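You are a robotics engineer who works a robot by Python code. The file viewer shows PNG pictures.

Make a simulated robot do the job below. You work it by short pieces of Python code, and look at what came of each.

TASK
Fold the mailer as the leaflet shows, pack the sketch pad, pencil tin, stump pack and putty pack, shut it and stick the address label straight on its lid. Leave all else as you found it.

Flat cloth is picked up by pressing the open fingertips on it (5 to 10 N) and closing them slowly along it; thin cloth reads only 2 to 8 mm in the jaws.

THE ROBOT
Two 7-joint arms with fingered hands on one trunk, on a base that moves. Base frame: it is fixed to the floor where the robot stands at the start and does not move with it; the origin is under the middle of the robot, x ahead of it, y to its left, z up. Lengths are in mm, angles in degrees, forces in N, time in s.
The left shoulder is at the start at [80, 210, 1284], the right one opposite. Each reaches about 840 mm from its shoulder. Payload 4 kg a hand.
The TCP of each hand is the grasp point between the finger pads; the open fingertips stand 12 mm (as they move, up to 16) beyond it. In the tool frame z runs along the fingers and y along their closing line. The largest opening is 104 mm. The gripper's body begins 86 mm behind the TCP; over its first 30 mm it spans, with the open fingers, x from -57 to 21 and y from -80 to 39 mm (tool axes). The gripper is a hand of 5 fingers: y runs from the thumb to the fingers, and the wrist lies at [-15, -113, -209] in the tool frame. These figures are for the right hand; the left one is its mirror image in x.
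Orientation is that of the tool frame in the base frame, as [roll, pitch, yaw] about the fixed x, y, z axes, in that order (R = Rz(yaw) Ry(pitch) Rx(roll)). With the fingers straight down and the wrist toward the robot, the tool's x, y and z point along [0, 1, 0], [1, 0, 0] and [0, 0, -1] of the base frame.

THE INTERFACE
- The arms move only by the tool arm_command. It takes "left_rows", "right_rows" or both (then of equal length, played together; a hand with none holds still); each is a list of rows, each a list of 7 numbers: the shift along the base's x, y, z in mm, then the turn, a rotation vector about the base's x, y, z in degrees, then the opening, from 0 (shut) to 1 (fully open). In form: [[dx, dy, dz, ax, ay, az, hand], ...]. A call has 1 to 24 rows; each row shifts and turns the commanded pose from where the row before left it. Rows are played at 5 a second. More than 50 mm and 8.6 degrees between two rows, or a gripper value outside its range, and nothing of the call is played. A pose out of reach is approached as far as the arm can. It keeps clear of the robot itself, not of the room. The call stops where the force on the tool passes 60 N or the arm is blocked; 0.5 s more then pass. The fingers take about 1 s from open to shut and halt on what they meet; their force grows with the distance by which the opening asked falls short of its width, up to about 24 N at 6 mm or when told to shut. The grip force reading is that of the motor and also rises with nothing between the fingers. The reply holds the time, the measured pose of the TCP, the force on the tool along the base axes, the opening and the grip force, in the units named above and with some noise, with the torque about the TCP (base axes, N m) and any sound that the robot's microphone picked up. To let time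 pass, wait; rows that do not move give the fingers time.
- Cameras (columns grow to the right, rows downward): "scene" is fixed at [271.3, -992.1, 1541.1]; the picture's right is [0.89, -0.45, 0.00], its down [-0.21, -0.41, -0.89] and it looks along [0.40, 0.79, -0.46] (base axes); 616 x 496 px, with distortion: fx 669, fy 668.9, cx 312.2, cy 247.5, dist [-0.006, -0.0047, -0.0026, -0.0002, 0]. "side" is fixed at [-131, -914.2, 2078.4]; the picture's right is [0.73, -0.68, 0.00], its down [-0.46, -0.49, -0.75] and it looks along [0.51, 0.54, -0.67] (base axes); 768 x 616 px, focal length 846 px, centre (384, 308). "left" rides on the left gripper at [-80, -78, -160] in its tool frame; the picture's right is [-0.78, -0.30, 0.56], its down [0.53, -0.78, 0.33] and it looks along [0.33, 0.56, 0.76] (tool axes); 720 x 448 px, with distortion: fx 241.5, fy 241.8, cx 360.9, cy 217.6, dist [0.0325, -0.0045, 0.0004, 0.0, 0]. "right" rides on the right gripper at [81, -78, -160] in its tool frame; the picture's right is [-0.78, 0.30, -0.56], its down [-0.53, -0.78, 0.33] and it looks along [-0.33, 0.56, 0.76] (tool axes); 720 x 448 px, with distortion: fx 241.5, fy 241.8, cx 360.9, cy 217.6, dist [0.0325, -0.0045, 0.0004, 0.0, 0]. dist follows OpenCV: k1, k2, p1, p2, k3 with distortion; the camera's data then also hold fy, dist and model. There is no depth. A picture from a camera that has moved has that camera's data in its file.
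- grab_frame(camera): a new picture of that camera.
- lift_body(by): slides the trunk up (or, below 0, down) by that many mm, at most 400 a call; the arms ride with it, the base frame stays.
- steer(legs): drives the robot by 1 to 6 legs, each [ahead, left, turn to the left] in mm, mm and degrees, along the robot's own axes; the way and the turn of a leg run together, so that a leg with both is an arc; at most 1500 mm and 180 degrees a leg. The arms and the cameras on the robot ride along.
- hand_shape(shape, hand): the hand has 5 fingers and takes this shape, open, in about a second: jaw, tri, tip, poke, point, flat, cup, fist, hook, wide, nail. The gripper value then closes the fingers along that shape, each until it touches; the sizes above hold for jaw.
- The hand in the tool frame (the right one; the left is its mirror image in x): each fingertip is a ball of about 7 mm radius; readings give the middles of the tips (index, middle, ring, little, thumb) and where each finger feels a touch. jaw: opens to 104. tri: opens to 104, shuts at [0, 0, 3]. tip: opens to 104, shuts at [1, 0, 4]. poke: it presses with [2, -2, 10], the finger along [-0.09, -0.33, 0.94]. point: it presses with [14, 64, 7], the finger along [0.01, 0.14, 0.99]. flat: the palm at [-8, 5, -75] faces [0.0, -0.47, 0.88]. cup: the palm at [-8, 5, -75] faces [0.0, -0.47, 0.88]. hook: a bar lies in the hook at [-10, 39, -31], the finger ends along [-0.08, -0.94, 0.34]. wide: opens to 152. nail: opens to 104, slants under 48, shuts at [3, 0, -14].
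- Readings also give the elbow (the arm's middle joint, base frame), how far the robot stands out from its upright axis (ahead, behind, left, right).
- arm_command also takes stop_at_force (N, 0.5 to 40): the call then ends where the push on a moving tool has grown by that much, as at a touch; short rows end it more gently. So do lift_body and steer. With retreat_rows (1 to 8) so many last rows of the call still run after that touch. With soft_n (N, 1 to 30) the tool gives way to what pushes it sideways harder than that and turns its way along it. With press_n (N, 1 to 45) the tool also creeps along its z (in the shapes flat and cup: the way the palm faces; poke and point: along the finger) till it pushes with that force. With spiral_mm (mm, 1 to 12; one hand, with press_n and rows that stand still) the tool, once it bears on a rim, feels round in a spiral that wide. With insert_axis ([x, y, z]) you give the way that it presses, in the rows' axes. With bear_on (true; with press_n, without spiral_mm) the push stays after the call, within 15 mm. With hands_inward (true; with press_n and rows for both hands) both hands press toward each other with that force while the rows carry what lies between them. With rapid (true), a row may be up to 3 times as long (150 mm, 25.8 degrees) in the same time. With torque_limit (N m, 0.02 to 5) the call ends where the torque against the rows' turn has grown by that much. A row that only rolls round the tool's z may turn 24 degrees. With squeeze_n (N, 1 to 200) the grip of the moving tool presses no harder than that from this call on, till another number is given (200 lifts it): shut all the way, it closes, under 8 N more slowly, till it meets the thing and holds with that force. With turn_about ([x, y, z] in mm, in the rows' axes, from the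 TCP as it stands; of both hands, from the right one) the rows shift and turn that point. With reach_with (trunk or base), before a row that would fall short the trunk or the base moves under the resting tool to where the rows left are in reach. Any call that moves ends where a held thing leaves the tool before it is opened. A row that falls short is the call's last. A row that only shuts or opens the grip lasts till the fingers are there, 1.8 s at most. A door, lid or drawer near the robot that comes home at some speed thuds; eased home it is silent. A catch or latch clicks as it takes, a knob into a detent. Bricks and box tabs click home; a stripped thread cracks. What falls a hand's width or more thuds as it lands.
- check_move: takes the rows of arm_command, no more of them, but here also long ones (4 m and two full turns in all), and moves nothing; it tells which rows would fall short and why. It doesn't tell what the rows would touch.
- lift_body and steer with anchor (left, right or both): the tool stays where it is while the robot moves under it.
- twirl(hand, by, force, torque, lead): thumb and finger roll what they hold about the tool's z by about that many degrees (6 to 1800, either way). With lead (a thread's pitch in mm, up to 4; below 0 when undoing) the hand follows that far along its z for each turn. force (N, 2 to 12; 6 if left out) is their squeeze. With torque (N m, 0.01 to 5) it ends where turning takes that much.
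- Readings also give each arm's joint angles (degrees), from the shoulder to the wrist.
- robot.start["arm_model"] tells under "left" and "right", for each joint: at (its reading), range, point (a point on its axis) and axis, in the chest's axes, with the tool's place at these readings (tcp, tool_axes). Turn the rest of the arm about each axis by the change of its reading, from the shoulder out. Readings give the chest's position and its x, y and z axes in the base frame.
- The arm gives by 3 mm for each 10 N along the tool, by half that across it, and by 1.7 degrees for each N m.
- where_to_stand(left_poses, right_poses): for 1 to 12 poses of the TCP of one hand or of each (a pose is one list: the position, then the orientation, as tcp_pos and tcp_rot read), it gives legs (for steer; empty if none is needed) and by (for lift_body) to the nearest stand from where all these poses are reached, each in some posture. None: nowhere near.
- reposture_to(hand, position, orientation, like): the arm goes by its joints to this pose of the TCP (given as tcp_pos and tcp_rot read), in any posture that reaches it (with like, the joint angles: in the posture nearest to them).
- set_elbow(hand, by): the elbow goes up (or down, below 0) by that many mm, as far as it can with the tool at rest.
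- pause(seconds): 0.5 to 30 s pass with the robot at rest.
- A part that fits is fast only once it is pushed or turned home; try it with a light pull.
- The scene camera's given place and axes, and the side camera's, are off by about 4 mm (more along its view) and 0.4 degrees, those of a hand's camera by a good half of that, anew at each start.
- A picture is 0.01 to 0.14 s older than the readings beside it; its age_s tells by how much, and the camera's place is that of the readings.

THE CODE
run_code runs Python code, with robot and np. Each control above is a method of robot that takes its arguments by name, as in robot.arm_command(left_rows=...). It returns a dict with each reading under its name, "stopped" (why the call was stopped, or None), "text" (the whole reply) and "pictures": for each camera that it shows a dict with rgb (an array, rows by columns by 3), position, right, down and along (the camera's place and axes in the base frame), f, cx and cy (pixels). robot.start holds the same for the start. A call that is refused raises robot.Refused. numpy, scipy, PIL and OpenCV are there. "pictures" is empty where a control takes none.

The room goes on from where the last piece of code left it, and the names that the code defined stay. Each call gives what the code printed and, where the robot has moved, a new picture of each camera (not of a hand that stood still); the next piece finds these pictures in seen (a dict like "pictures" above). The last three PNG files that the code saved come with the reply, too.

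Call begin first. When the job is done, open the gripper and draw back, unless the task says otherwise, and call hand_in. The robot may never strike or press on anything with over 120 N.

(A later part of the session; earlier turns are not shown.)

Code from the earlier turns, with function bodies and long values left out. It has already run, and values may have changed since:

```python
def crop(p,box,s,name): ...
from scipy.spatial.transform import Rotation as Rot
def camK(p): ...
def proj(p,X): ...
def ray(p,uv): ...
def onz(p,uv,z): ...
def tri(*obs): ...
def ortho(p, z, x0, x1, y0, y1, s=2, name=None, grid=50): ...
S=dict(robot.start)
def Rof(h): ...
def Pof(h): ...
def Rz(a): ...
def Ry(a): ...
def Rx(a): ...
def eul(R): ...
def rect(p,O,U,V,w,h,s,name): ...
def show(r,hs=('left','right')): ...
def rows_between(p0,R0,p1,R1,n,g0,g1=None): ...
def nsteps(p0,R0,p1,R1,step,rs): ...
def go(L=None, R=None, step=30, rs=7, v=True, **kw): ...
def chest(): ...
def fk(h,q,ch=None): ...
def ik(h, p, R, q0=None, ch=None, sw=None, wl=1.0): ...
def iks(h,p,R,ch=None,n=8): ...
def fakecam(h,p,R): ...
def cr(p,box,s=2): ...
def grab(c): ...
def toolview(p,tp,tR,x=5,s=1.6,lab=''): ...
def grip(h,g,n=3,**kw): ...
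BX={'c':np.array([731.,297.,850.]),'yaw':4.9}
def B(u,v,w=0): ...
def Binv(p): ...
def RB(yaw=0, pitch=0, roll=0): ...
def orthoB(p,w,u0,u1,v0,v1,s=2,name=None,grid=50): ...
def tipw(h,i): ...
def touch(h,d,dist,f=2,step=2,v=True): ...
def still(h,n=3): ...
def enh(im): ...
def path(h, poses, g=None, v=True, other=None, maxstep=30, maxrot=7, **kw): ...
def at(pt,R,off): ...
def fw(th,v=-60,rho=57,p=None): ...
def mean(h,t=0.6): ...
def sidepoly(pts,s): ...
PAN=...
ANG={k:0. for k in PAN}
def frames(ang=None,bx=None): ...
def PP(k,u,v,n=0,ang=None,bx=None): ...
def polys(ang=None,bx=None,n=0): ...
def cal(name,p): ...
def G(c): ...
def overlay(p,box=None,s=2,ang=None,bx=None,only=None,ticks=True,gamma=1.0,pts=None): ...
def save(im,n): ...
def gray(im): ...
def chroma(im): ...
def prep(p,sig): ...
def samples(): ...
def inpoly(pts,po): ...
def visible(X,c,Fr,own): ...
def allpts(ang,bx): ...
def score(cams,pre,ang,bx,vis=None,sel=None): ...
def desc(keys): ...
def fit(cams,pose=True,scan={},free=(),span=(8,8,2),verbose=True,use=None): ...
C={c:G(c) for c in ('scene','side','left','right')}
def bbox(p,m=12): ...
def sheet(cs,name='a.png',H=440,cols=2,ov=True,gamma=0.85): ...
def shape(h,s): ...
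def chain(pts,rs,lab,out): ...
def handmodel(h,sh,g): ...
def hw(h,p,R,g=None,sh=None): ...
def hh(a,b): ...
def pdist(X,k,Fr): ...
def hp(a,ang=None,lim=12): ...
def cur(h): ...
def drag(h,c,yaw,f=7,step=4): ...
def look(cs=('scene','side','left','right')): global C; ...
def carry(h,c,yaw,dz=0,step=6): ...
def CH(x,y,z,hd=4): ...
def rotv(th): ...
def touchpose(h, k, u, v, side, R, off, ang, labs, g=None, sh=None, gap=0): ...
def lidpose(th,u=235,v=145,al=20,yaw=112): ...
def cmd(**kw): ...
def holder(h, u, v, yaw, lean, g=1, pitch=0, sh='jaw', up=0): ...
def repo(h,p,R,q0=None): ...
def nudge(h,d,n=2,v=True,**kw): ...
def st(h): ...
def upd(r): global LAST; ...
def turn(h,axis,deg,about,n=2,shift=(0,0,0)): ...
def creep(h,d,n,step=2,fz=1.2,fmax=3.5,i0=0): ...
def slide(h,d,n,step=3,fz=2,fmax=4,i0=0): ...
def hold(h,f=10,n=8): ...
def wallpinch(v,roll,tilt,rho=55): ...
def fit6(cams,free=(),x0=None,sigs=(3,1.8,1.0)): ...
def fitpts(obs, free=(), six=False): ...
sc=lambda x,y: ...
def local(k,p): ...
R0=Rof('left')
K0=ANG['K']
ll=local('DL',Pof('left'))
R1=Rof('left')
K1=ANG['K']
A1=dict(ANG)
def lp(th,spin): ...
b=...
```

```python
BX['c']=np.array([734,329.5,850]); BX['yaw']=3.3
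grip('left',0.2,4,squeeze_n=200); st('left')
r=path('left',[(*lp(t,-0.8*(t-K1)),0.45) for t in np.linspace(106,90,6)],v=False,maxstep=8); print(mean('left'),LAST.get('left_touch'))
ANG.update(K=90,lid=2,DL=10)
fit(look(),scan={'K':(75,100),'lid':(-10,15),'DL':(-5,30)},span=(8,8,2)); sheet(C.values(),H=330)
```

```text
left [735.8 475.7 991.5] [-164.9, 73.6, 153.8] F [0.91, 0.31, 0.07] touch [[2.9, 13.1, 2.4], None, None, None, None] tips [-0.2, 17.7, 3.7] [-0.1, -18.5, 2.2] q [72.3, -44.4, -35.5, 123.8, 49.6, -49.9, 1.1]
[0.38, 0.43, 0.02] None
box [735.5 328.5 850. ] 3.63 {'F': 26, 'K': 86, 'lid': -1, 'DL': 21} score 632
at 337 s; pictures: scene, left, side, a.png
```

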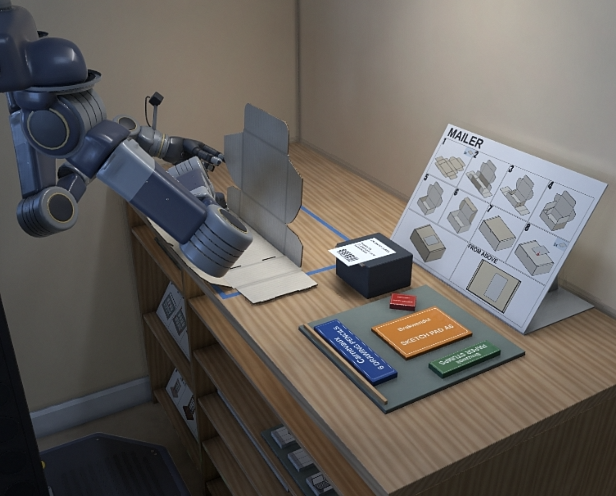

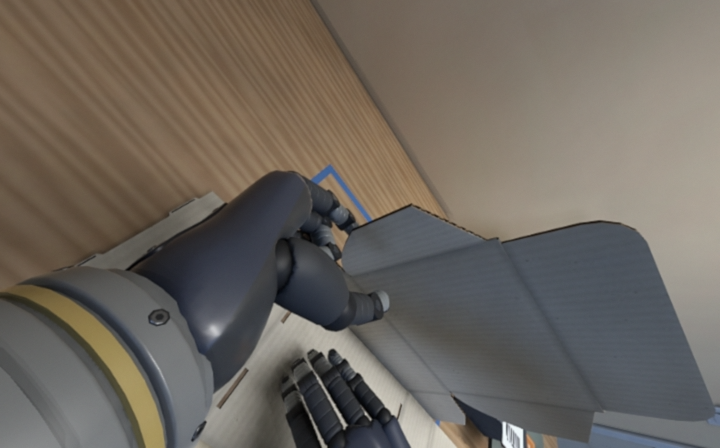

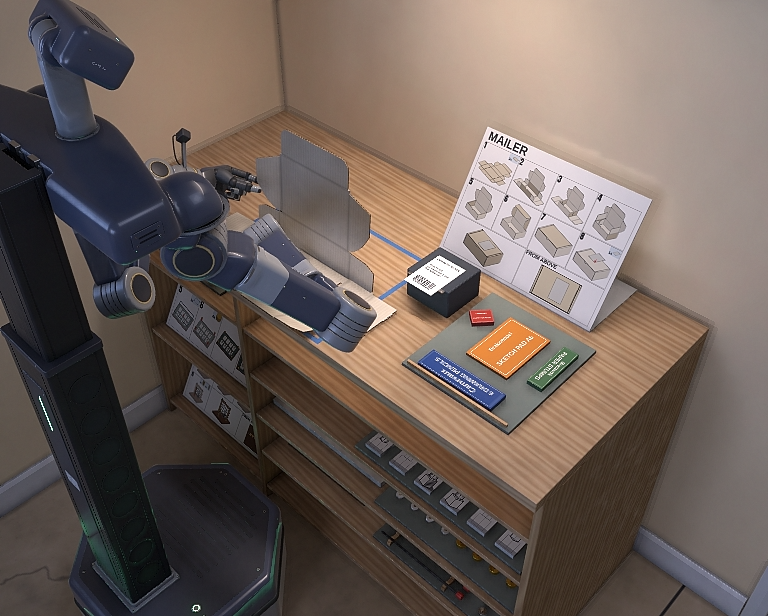

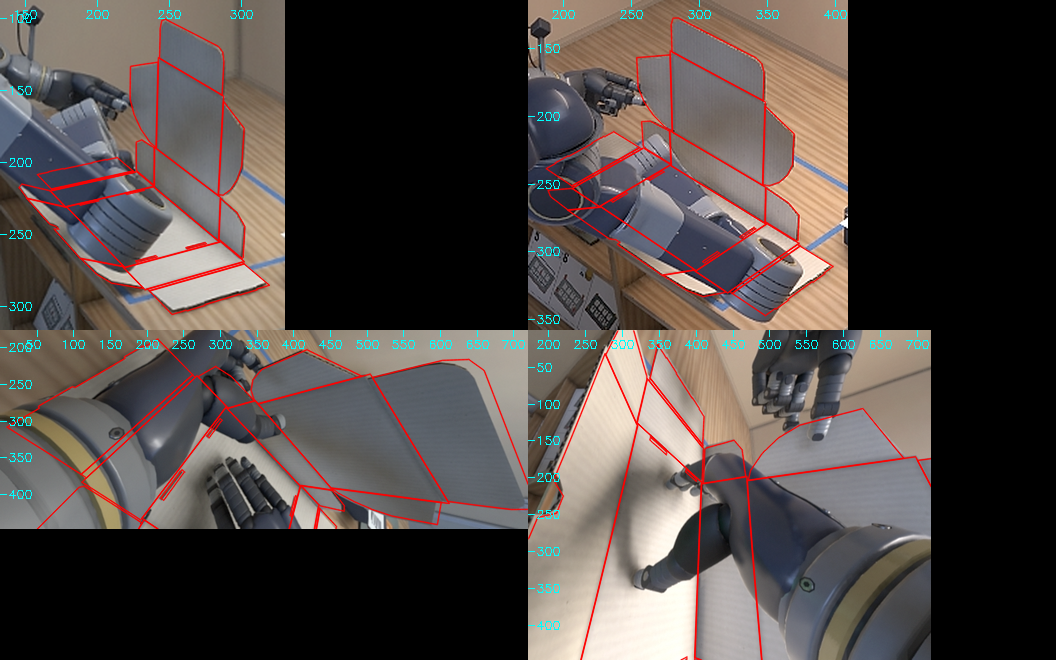

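```python
go(L=(Pof('left')+Rz(BX['yaw'])@[-5,55,5],None,0.6),step=10)
upd(robot.pause(seconds=3))
fit(look(),scan={'K':(70,100),'lid':(-10,15),'DL':(-5,30),'T':(-10,10)},span=None); sheet(C.values(),H=330)
```

```text
L p=[774.5, 533.0, 1000.6] rot=[-123.3, 65.1, -171.7] F=[0.0, -0.8, 0.3] w=65.6 g=0.1
t=341.0 stopped=None right_still pressing with: 11 | right_touch: [[9.2, 56.1, 9.1], -, -, -, [4.8, -64.0, 7.5]] | left joints allow a turn about the tool's z of: [210.0, -120.0]
box [735.5 330.  850. ] 3.97 {'F': 26, 'K': 78, 'DL': 18} score 603
at 344 s; pictures: scene, left, side, a.png
```

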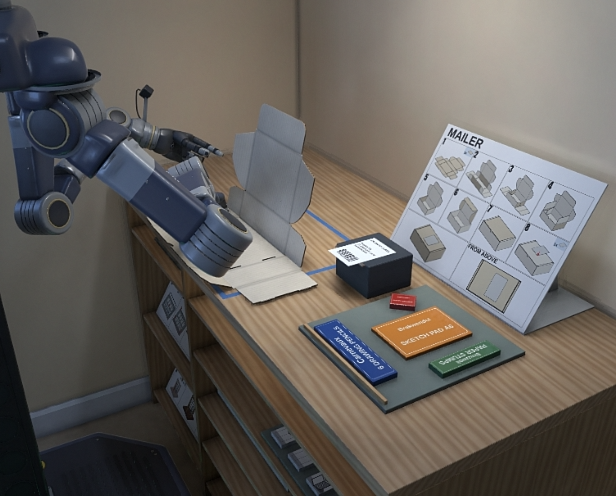

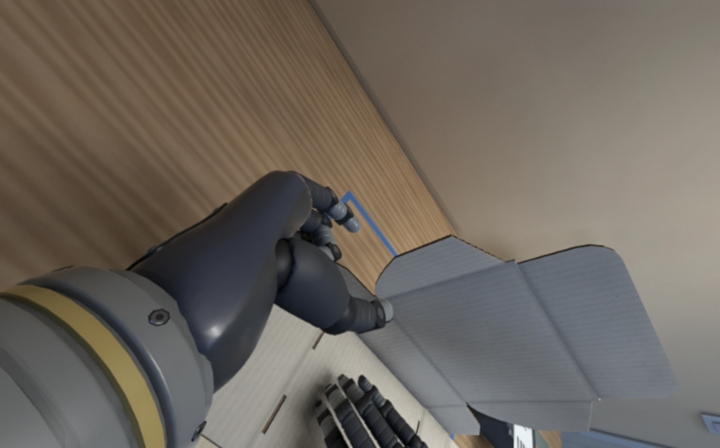

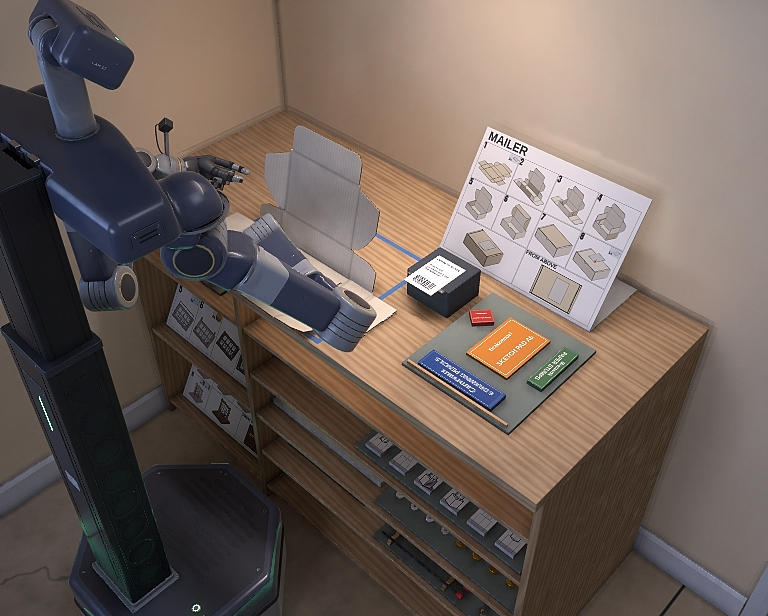

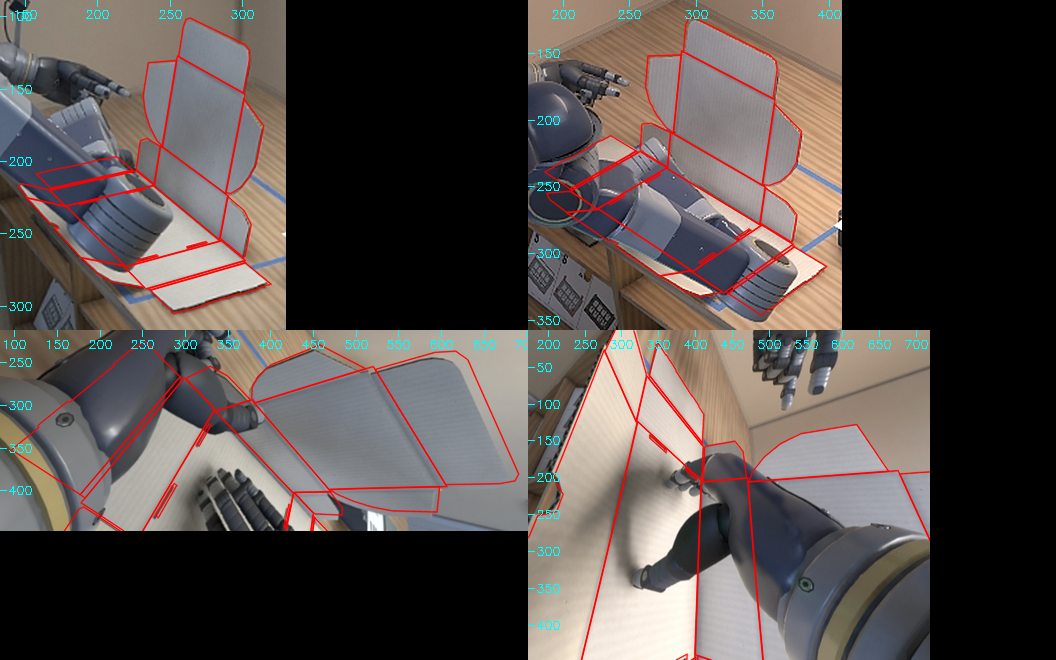

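```python
PAN['T']=(PAN['T'][0],PAN['T'][1],PAN['T'][2],[(310.5,-106),(357,-106),(370,-101),(375,-88),(375,88),(370,101),(357,106),(310.5,106)]); EDG=samples()
OWN=np.concatenate([[k]*len(EDG[k][0]) for k in EDG]); TY=np.concatenate([EDG[k][2] for k in EDG])
def lidgrip(K,u=235,v=112,beta=0,spin=20,lag=0,lid=0,n=0):
    A={**ANG,'K':K,'lid':lid}; Rk,tk=frames({**A,'K':K-lag})['lid']
    y=-Rk[:,2]; z=-Rk[:,1]; R=np.array([np.cross(y,z),y,z]).T
    R=Rot.from_rotvec(Rk[:,0]*np.radians(-beta)).as_matrix()@R@Ry(spin)
    return PP('lid',u,v,n,ang=A),R
for beta in (0,15,30):
    p,R=lidgrip(78,beta=beta,spin=10); print(beta,R[:,2].round(2),ik('left',p,R,S['left_joint angles']))
    for dl in (18,0,-12): print('    ',dl,hp(hw('left',p,R,0,'jaw'),{'DL':dl},8))
for yaw,lean,u in [(75,26,-36),(68,28,-32),(80,30,-38)]:
    p,R=holder('right',u,10,yaw,lean,pitch=1); a=hw('right',p,R,1,'jaw')
    print(yaw,lean,ik('right',p,R,S['right_joint angles'])[1:],hp(a,{'K':123,'lid':5},12))
    for th in (100,123):
        pl,Rl=lidgrip(th,spin=30,lag=(th-90)*0.2,lid=5,beta=10); b=hw('left',pl,Rl,0.1,'jaw'); print('   ',th,hh(a,b),hp(b,{'K':th,'lid':5,'DL':3},8),ik('left',pl,Rl,S['left_joint angles']))
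```

```text
0 [ 0.03 -0.98 -0.17] (array([ 57.3,  28.2, -55.5,  83.3,  89.3, -59.4,  24.8]), 0.0, 49.7, array([422., 638., 980.]))
     18 DL/middle:-5 lid/middle:-5 DL/thumb:-4 DL/ring:-3 lid/index:-3 DL/index:-2 lid/thumb:-2 lid/ring:-1 DL/little:3
     0 DL/middle:-5 DL/ring:-5 lid/middle:-5 DL/little:-3 lid/index:-3 DL/index:-2 DL/thumb:-2 lid/thumb:-2 lid/ring:-1
     -12 DL/little:-8 DL/ring:-6 DL/middle:-5 lid/middle:-5 lid/index:-3 DL/index:-2 DL/thumb:-2 lid/thumb:-2 lid/ring:-1
15 [-0.22 -0.97 -0.12] (array([ 43. ,  35.4, -41.4,  66.1,  98.7, -75.3,  12.8]), 0.0, 39.7, array([474., 640., 997.]))
     18 DL/thumb:-11 lid/middle:-6 DL/middle:-5 lid/index:-5 DL/index:-2 DL/ring:-2 lid/ring:-1 lid/thumb:-1 DL/little:7
     0 lid/middle:-6 DL/middle:-5 lid/index:-5 DL/ring:-4 DL/index:-2 DL/thumb:-1 lid/ring:-1 lid/thumb:-1 DL/little:1
     -12 lid/middle:-6 DL/middle:-5 DL/ring:-5 lid/index:-5 DL/little:-3 DL/index:-2 DL/thumb:-1 lid/ring:-1 lid/thumb:-1
30 [-0.46 -0.89 -0.07] (array([ 3.550e+01,  4.840e+01, -4.680e+01,  4.450e+01,  1.143e+02,
       -8.670e+01, -1.000e-01]), 0.0, 28.3, array([ 531.,  660., 1041.]))
     18 DL/thumb:-9 lid/index:-7 lid/middle:-7 DL/middle:-5 DL/index:-2 DL/ring:-2 lid/ring:-2 lid/thumb:-1
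     0 DL/thumb:-11 lid/index:-7 lid/middle:-7 DL/middle:-5 DL/ring:-3 DL/index:-2 lid/ring:-2 lid/thumb:-1 DL/little:5
     -12 lid/index:-7 lid/middle:-7 DL/middle:-5 DL/ring:-4 DL/thumb:-4 DL/index:-2 lid/ring:-2 lid/thumb:-1 DL/little:2
75 26 (0.0, 37.9, array([463., -21., 982.])) base/index:0 base/thumb:2 table/index:2 T/wrist:4 base/middle:8
    100 (83.4, 'little', 'thumb') DL/thumb:0 DL/middle:3 lid/index:3 lid/middle:4 lid/thumb:4 DL/index:5 DL/ring:6 (array([ 76.4,  24.6, -70.8,  98.7,  85.4, -62.5,  -2.3]), 0.0, 30.6, array([374., 636., 974.]))
    123 (53.1, 'ring', 'thumb') DL/thumb:-3 DL/middle:3 lid/index:3 lid/middle:3 DL/ring:4 lid/thumb:4 DL/index:5 DL/little:8 (array([-63.5, -27. ,  67. , 103.3, 106.2, -51.5, -38.9]), 0.0, 39.0, array([285., 631., 986.]))
68 28 (0.0, 37.9, array([477., -20., 986.])) base/index:0 base/thumb:2 table/index:2 base/middle:8 lid/little:10 lid/palm:11
    100 (82.1, 'little', 'thumb') DL/thumb:0 DL/middle:3 lid/index:3 lid/middle:4 lid/thumb:4 DL/index:5 DL/ring:6 (array([ 76.4,  24.6, -70.8,  98.7,  85.4, -62.5,  -2.3]), 0.0, 30.6, array([374., 636., 974.]))
    123 (53.3, 'ring', 'thumb') DL/thumb:-3 DL/middle:3 lid/index:3 lid/middle:3 DL/ring:4 lid/thumb:4 DL/index:5 DL/little:8 (array([-63.5, -27. ,  67. , 103.3, 106.2, -51.5, -38.9]), 0.0, 39.0, array([285., 631., 986.]))
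80 30 (0.0, 37.1, array([444., -22., 978.])) base/index:0 base/thumb:2 table/index:2 base/middle:9
    100 (85.2, 'little', 'thumb') DL/thumb:0 DL/middle:3 lid/index:3 lid/middle:4 lid/thumb:4 DL/index:5 DL/ring:6 (array([ 76.4,  24.6, -70.8,  98.7,  85.4, -62.5,  -2.3]), 0.0, 30.6, array([374., 636., 974.]))
    123 (51.8, 'little', 'thumb') DL/thumb:-3 DL/middle:3 lid/index:3 lid/middle:3 DL/ring:4 lid/thumb:4 DL/index:5 DL/little:8 (array([-63.5, -27. ,  67. , 103.3, 106.2, -51.5, -38.9]), 0.0, 39.0, array([285., 631., 986.]))
at 344 s; pictures: none, as the robot has not moved
```

```python
def sethold(h,p,R,f=11,up=25):
    go(**{h[0].upper():(p+[0,0,up],R)},v=False); go(**{h[0].upper():(p+[0,0,3],R)},step=6,v=False); hold(h,f,10)
nudge('right',(0,0,22),v=False)
pH,RH=holder('right',-32,10,69,27,pitch=1); sethold('right',pH,RH)
p,R=lidgrip(78,beta=8,spin=12,v=114)
go(L=(p-R[:,2]*125,R),v=False); shape('left','jaw'); grip('left',0.45,4)
print(hp(cur('left')),hp(hw('left',p,R)))
go(L=(p,R),step=12); st('left')
grip('left',0.12,4); st('left')
```

```text
right [703.  339.6 862.9] [178.2, 27.2, 162.2] F [-0.04, -0.88, 8.91] touch [[9.7, 64.9, 7.1], None, None, None, [2.6, -60.6, 6.8]] tips [6.5, 60.6, 1.9] [0.1, -60.5, 1.3] q [39.0, 44.1, -110.6, 108.3, 7.5, -55.5, 9.8]
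 DL/thumb:1
L p=[839.0, 450.9, 1002.7] rot=[-130.2, 74.3, 134.6] F=[-0.5, 0.4, -0.2] w=46.3 g=0.1
t=361.4 stopped=None right_still pressing with: 11 | right_touch: [[9.4, 58.8, 9.1], -, -, -, [4.3, -64.3, 7.9]] | left joints allow a turn about the tool's z of: [80.0, -120.0]
left [ 839.   450.9 1002.7] [-130.2, 74.3, 134.6] F [-0.08, 0.08, 0.01] touch None tips [-6.6, 30.3, 3.7] [-0.2, -31.4, 2.3] q [54.1, 35.8, -56.6, 75.4, 99.1, -64.3, 18.2]
left [ 839.1  451.4 1002.8] [-130.2, 74.3, 134.6] F [0.11, 0.25, 0.06] touch [[-6.0, 2.9, 4.9], None, None, None, [-3.3, -21.4, -53.5]] tips [-6.4, 9.3, 4.0] [0.1, -11.3, 4.1] q [54.1, 35.8, -56.5, 75.4, 99.1, -64.3, 18.2]
at 364 s; pictures: scene, right, left, side
```

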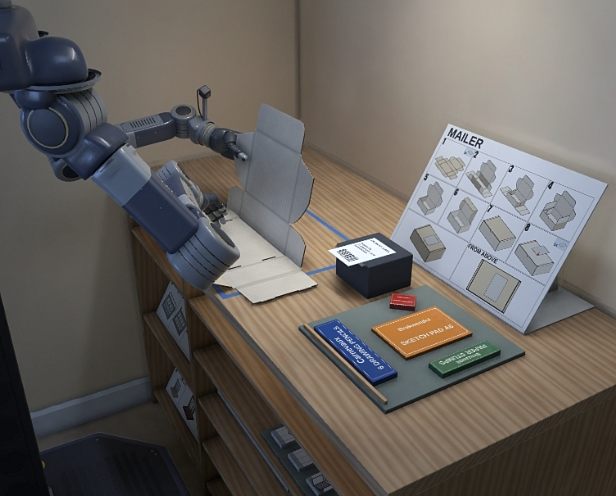

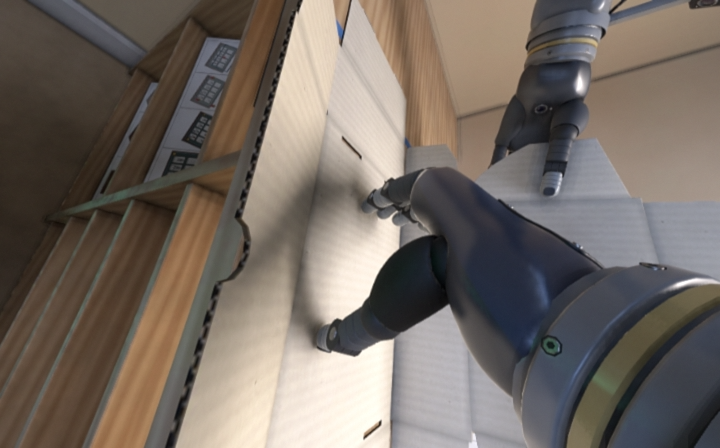

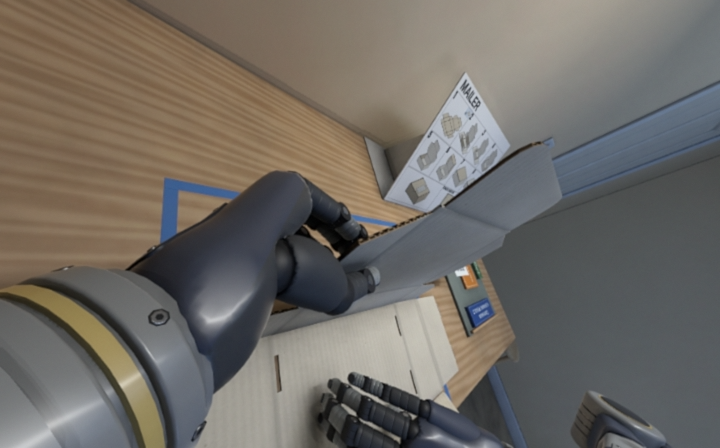

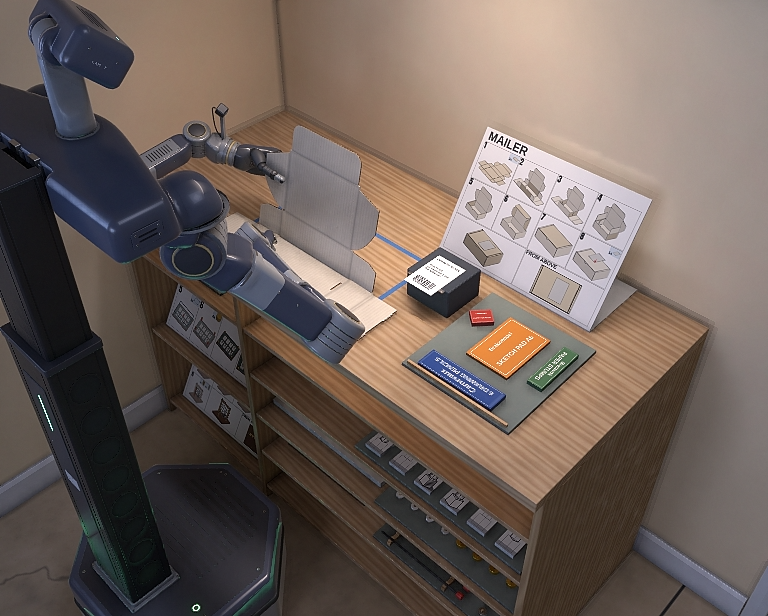

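```python
def lg(th): return lidgrip(th,beta=8,spin=12+(th-78)*0.3,v=114,lag=max(0,th-90)*0.15,lid=np.interp(th,[78,110],[0,4]),n=2)
for a,b in [(80,100),(100,119)]:
    r=path('left',[lg(t) for t in np.linspace(a,b,8)],v=False,maxstep=8)
    print(b,mean('left',0.8),S['right_mean force'],S['left_joint angles'],LAST.get('left_touch'))
    if r['stopped']: break
ANG.update(K=b)
fit(look(),pose=False,scan={'K':(b-15,b+8),'lid':(-10,25),'DL':(-10,30)}); sheet(C.values(),H=330)
```

```text
100 [0.69, 1.02, -0.14] [0.66, 3.03, 11.27] [70.1, 18.6, -59.0, 92.0, 91.6, -68.3, -5.3] [[-6.3, 4.2, 4.7], None, [27.4, -1.1, 3.1], None, [-6.3, -21.5, -58.9]]
119 [1.33, 3.09, 0.45] [-0.62, 1.0, 11.53] [83.8, -3.7, -53.9, 98.7, 83.6, -83.5, -32.6] [[-6.0, 4.6, 5.5], [9.3, 4.4, 5.5], [27.3, 1.1, 2.9], None, [-10.8, -20.1, -63.9]]
box [735.5 330.  850. ] 3.97 {'F': 26, 'K': 119, 'lid': 2, 'DL': 10} score 367
at 373 s; pictures: scene, left, side, a.png
```

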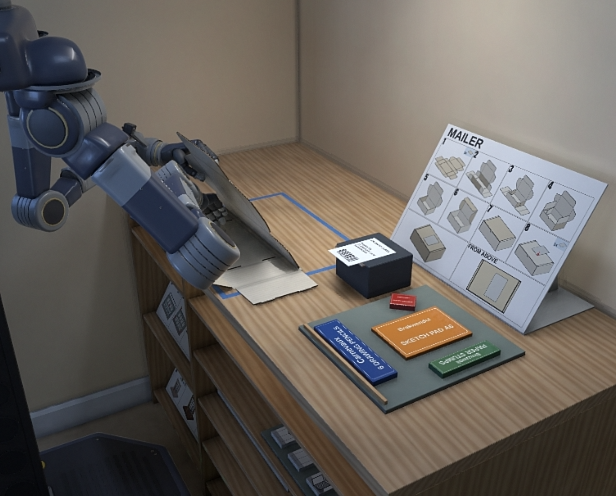

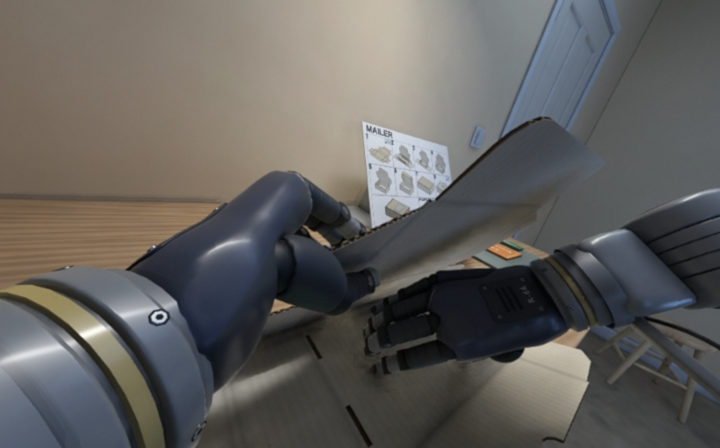

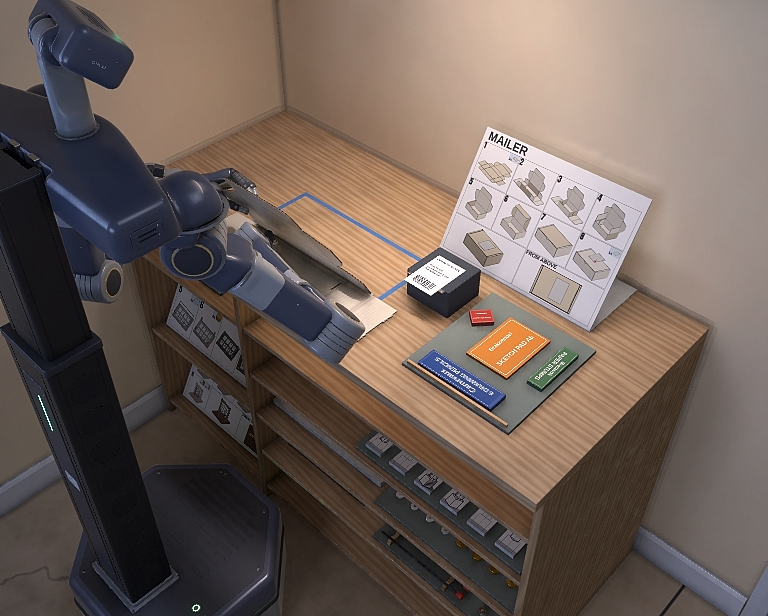

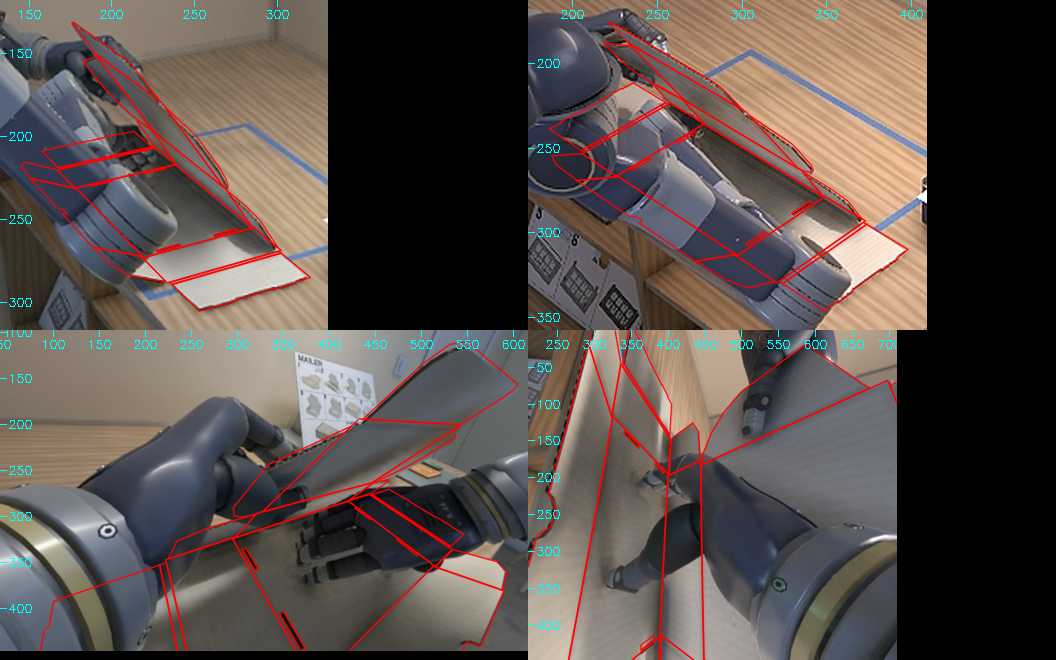

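```python
r=path('left',[lidgrip(t,beta=8,spin=12+(t-78)*0.3,v=119,lag=max(0,t-90)*0.15,lid=np.interp(t,[86,119],[0,3]),n=2) for t in np.linspace(116,86,8)],v=False,maxstep=10)
ANG.update(K=86,lid=0)
for b in (20,32):
    go(L=lidgrip(86,beta=b,spin=10,v=116,n=-1),step=5,rs=3,v=False); print(b,mean('left'),LAST.get('left_touch'),S['left_fingertips'][0],S['left_fingertips'][4])
fit(look(),pose=False,scan={'K':(78,95),'lid':(-10,10),'DL':(-30,20)}); sheet(C.values(),H=330)
```

```text
!! stopped in row 15 (left hand): the held thing left the tool; the commanded pose is now the measured one []
20 [-0.08, 0.79, -0.38] [[-6.3, 7.9, 6.9], None, None, None, [-2.1, -22.9, -48.1]] [-6.0, 13.4, 4.2] [0.3, -14.2, 3.3]
32 [-0.07, 1.04, 0.52] [[-5.5, 7.9, 6.4], None, None, None, [-2.7, -22.9, -50.6]] [-6.6, 14.0, 4.6] [0.3, -14.2, 3.3]
box [735.5 330.  850. ] 3.97 {'F': 26, 'K': 86, 'DL': -6} score 731
at 384 s; pictures: scene, left, side, a.png
```

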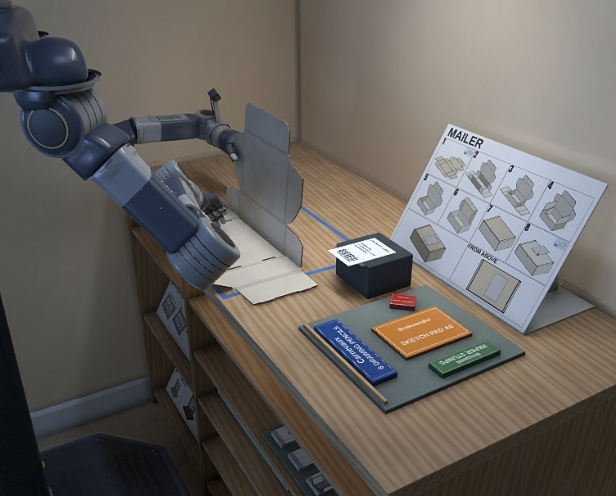

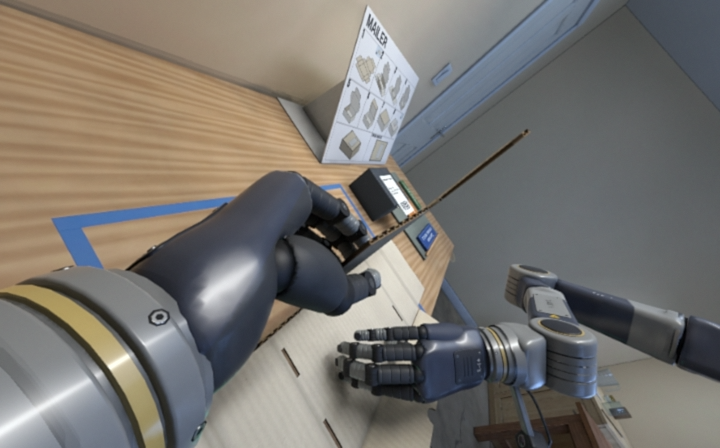

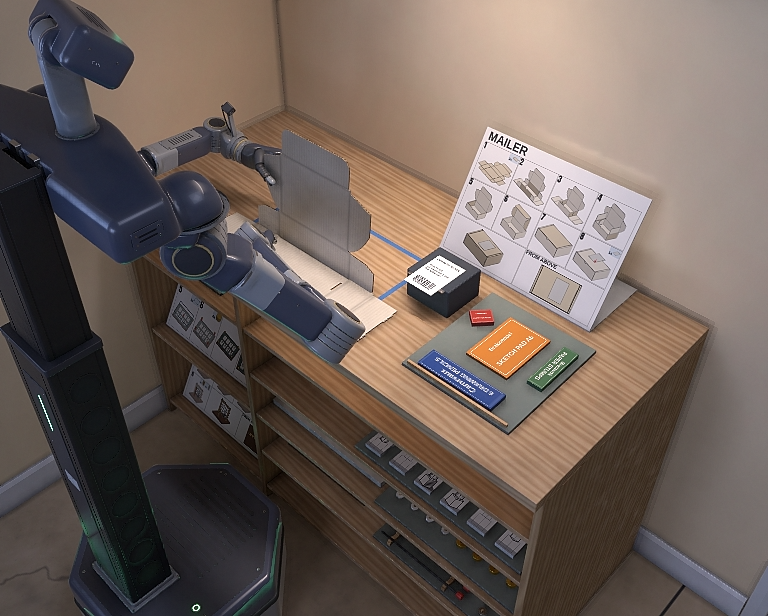

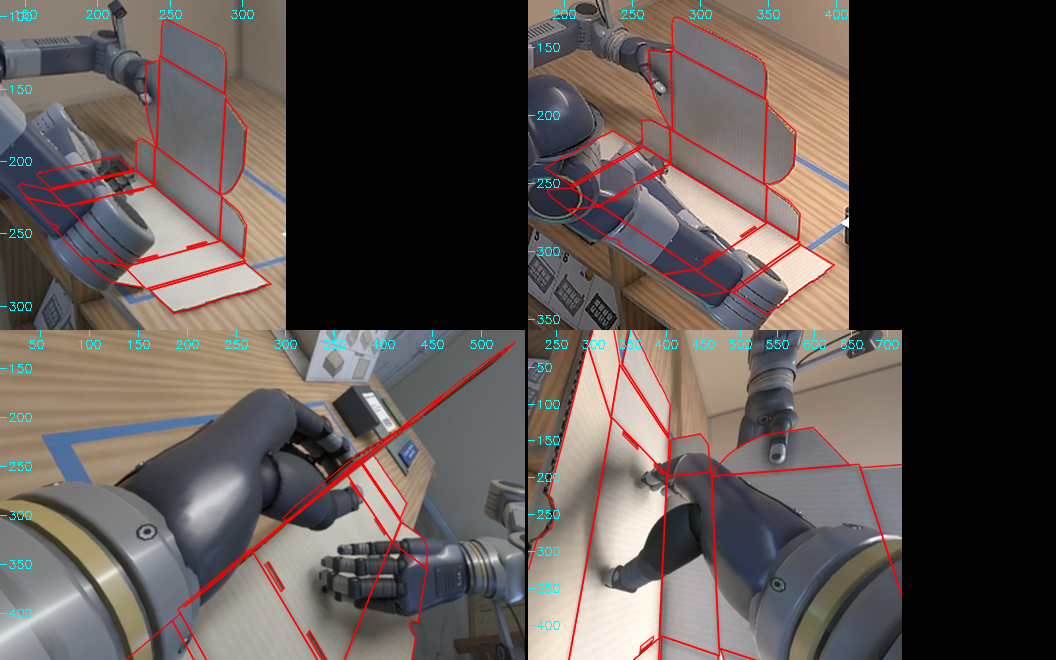

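```python
go(L=lidgrip(86,beta=39,spin=10,v=116,n=0),step=5,rs=3,v=False); print(mean('left'),LAST.get('left_touch'))
p,R=lidgrip(86,beta=15,spin=10,v=116,n=0)
go(L=(p,R,0.4),step=5,rs=5,v=False)
go(L=(p+Rz(BX['yaw'])@[0,100,15],R,0.5),step=15,v=False)
upd(robot.pause(seconds=3))
fit(look(),scan={'K':(75,95),'lid':(-10,10),'DL':(-15,20)},span=None); sheet(C.values(),H=330)
```

```text
[0.18, 1.33, -1.27] [[-7.0, 9.0, 7.5], None, None, None, [-1.8, -23.5, -50.3]]
box [736.  328.5 850. ] 3.47 {'F': 26, 'K': 86, 'lid': -2, 'DL': -1} score 753
at 395 s; pictures: scene, left, side, a.png
```

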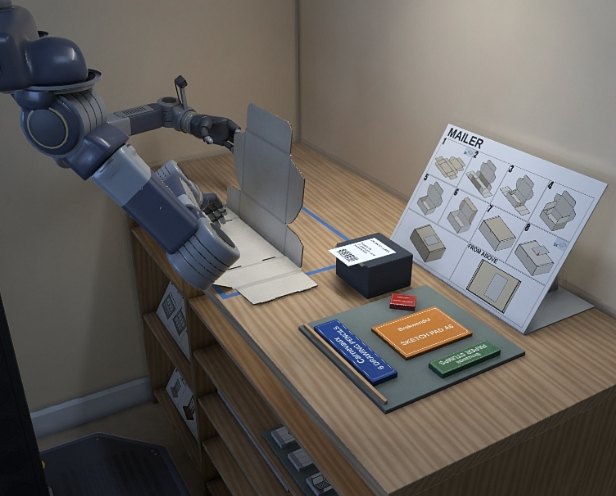

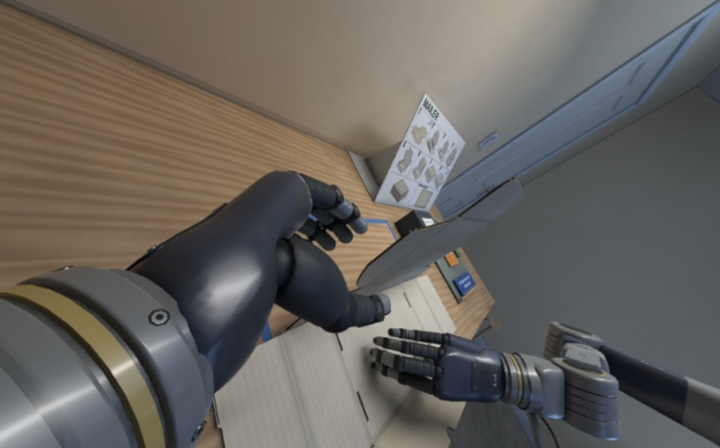

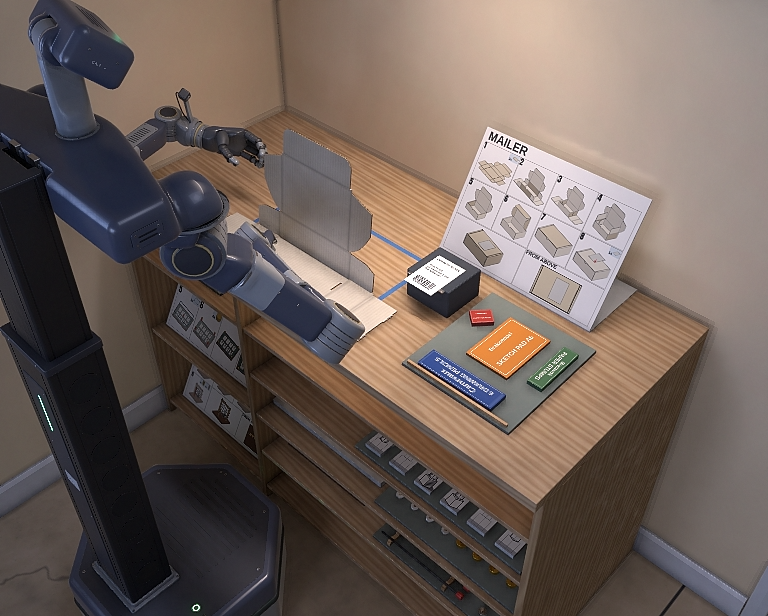

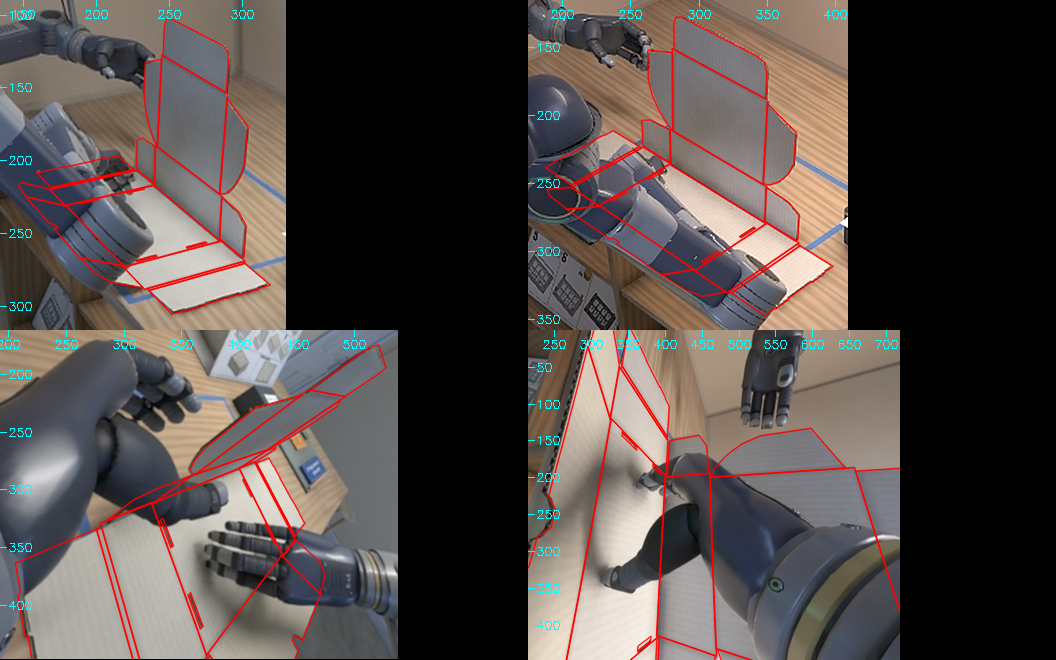

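```python
go(R=(Pof('right')+[0,-40,110],RB(70,0)),L=(B(-20,260,170),RB(-60,20)),v=False)
print(hp(cur('right'),lim=30),hp(cur('left'),lim=30))
r=upd(robot.steer(legs=[[-85,5,0]])); print(r['robot x, y, heading'])
upd(robot.lift_body(by=35)); print(S['chest position'],S['left_joint angles'],S['right_joint angles'])
fit(look(),free=['F','K','lid'],span=None)
pH,RH=holder('right',-8,-45,90,0,pitch=0.8); a=hw('right',pH,RH,1,'jaw'); print(hp(a,{'F':122},25),ik('right',pH,RH,S['right_joint angles']))
TH2=np.array([0,-18,3.])
def fwl(th,v=62,rho=56):
    return touchpose('left','F',-79.5-rho,v,-1,RB(0,np.interp(th,[26,90,122],[38,-5,-28])),TH2,{'F':th},['thumb'],0.2,'jaw')
q=S['left_joint angles']
for th in (26,50,75,100,122):
    p,R=fwl(th); b=hw('left',p,R,0.2,'jaw'); o=ik('left',p,R,q); q=o[0]; print(th,Binv(p+R@TH2),o,hp(b,{'F':th}),hh(a,b))
```

```text
[224.4, 305.0, 2.5]
[221.7, 302.9, 1282.6] [82.9, 38.8, -56.6, 104.3, 89.9, -92.5, -52.9] [41.7, 64.7, -87.2, 109.5, 70.8, -64.5, -6.4]
box [735.5 327.  850. ] 3.3 {'F': 28, 'K': 86, 'lid': -2, 'DL': -1} score 875
base/thumb:0 base/index:1 base/middle:1 table/thumb:2 base/ring:5 SR/thumb:10 F/index:15 base/little:17 F/thumb:19 (array([ 26.9,  50.4, -73.1,  62.3,  82.7, -67. , -68.2]), 0.0, 48.0, array([ 508.,  -14., 1087.]))
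26 [-132.9   62.    19.3] (array([-64.6, -22.6,   5.6, 101.9, 103.4,  58.2, -86.7]), 0.0, 42.4, array([ 224.,  633., 1013.])) F/thumb:0 table/thumb:12 (87.7, 'index', 'index')
50 [-120.9   62.    39.4] (array([ -77.1,  -17.4,   25.9,  111.4,  136.9,   62.9, -115.9]), 0.0, 27.1, array([ 252.,  617., 1002.])) F/thumb:0 (73.0, 'index', 'index')
75 [-100.8   62.    53.3] (array([  47.1,    2.9,  -81. ,  110. ,  159.3,   75.4, -145.8]), 0.0, 4.7, array([281., 538., 983.])) F/thumb:0 (55.4, 'middle', 'index')
100 [-76.7  62.   57.4] (array([ -44.4,   19.1,   25.6,   97.2,  164. ,   90.5, -164.7]), 0.0, 0.0, array([344., 456., 993.])) F/thumb:0 (32.2, 'middle', 'index')
122 [-55.8  62.   52.2] (array([ -35.6,   33.2,   25.5,   78.3,  164. ,   99.4, -170.6]), 0.0, 0.0, array([ 409.,  428., 1022.])) F/thumb:0 (22.9, 'middle', 'index')
at 403 s; pictures: scene, right, left, side
```

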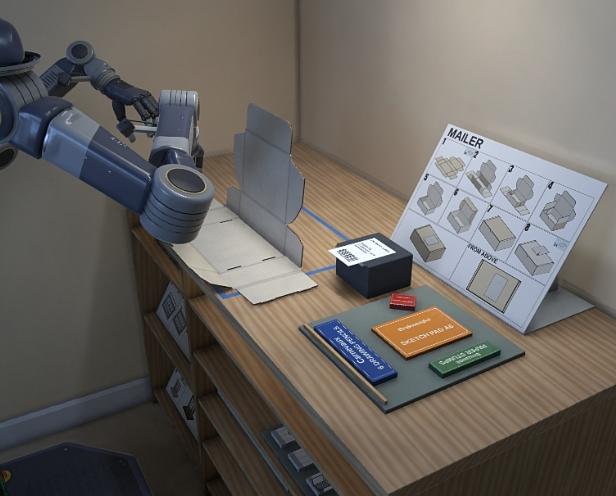

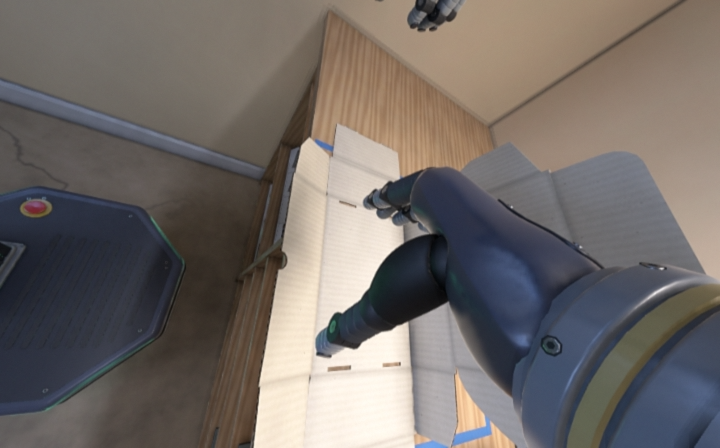

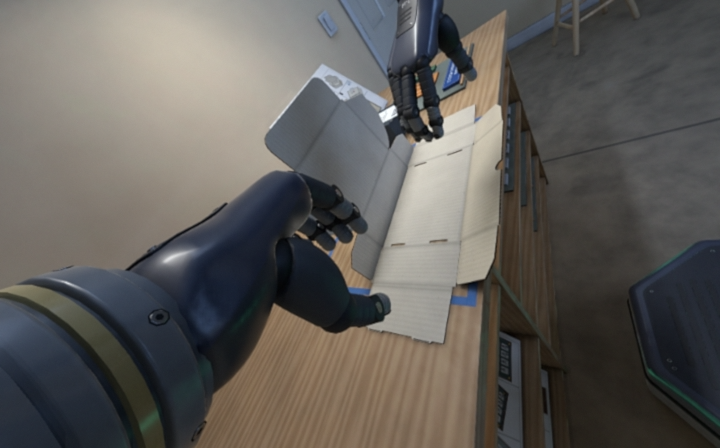

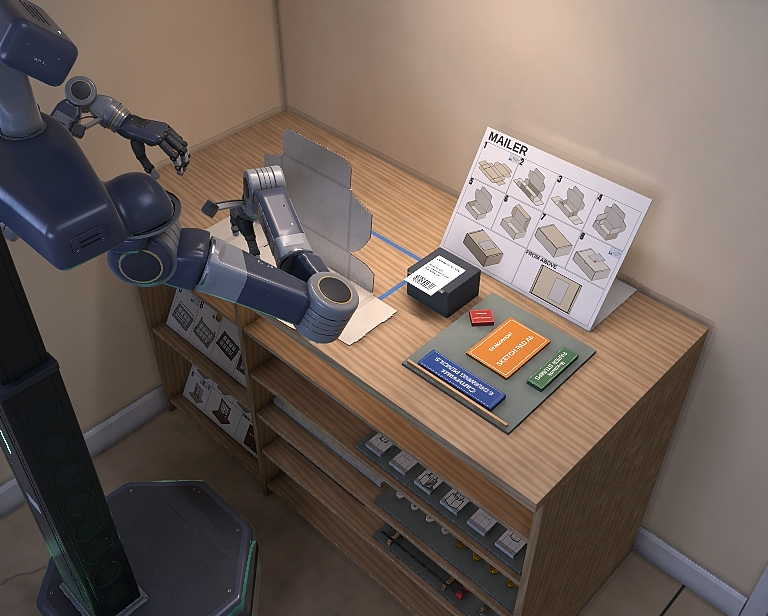

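```python
sethold('right',pH,RH,13,up=60)
def fwl(th,v=62,rho=56):
    return touchpose('left','F',-79.5-rho,v,-1,RB(0,np.interp(th,[26,90,122],[35,-5,-28])),TH2,{'F':th},['thumb'],0.2,'jaw')
p,R=fwl(26); out=-frames()['F'][0][:,0]
go(L=(B(-165,90,150),RB(-10,15),0.2),v=False); print(S['left_joint angles'])
go(L=(p+out*40+[0,0,-4],R),v=False); print(S['left_joint angles'],hp(cur('left')))
go(L=(p+[0,0,-4],R),step=10); print(S['left_joint angles'],hp(cur('left')))
```

```text
right [729.9 279.6 862.5] [178.1, 0.5, -176.5] F [-1.01, -2.45, 11.6] touch [None, [-8.1, 62.3, 12.4], None, None, [0.0, -60.2, 7.5]] tips [6.3, 58.1, 3.1] [-0.4, -59.1, 1.1] q [28.6, 55.3, -82.6, 61.6, 92.4, -61.3, -69.8]
[28.2, -30.5, -48.5, 138.5, -21.1, -62.9, -4.6]
[-1.5, -35.8, -30.2, 108.7, -92.8, -30.3, 83.9] F/index:11 F/middle:11
L p=[610.9, 382.6, 877.1] rot=[144.7, 0.3, 92.9] F=[-0.5, 0.2, -0.4] w=19.6 g=0.1
t=417.8 stopped=None right_still pressing with: 13 | right_touch: [-, [-8.1, 62.6, 12.7], -, -, [0.9, -60.4, 8.3]] | left joints allow a turn about the tool's z of: [80.0, -220.0]
[0.6, -28.9, -29.9, 102.6, -90.1, -29.0, 84.0] F/thumb:6 table/thumb:7 F/index:10 F/middle:10 F/ring:11
at 418 s; pictures: scene, right, left, side
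```

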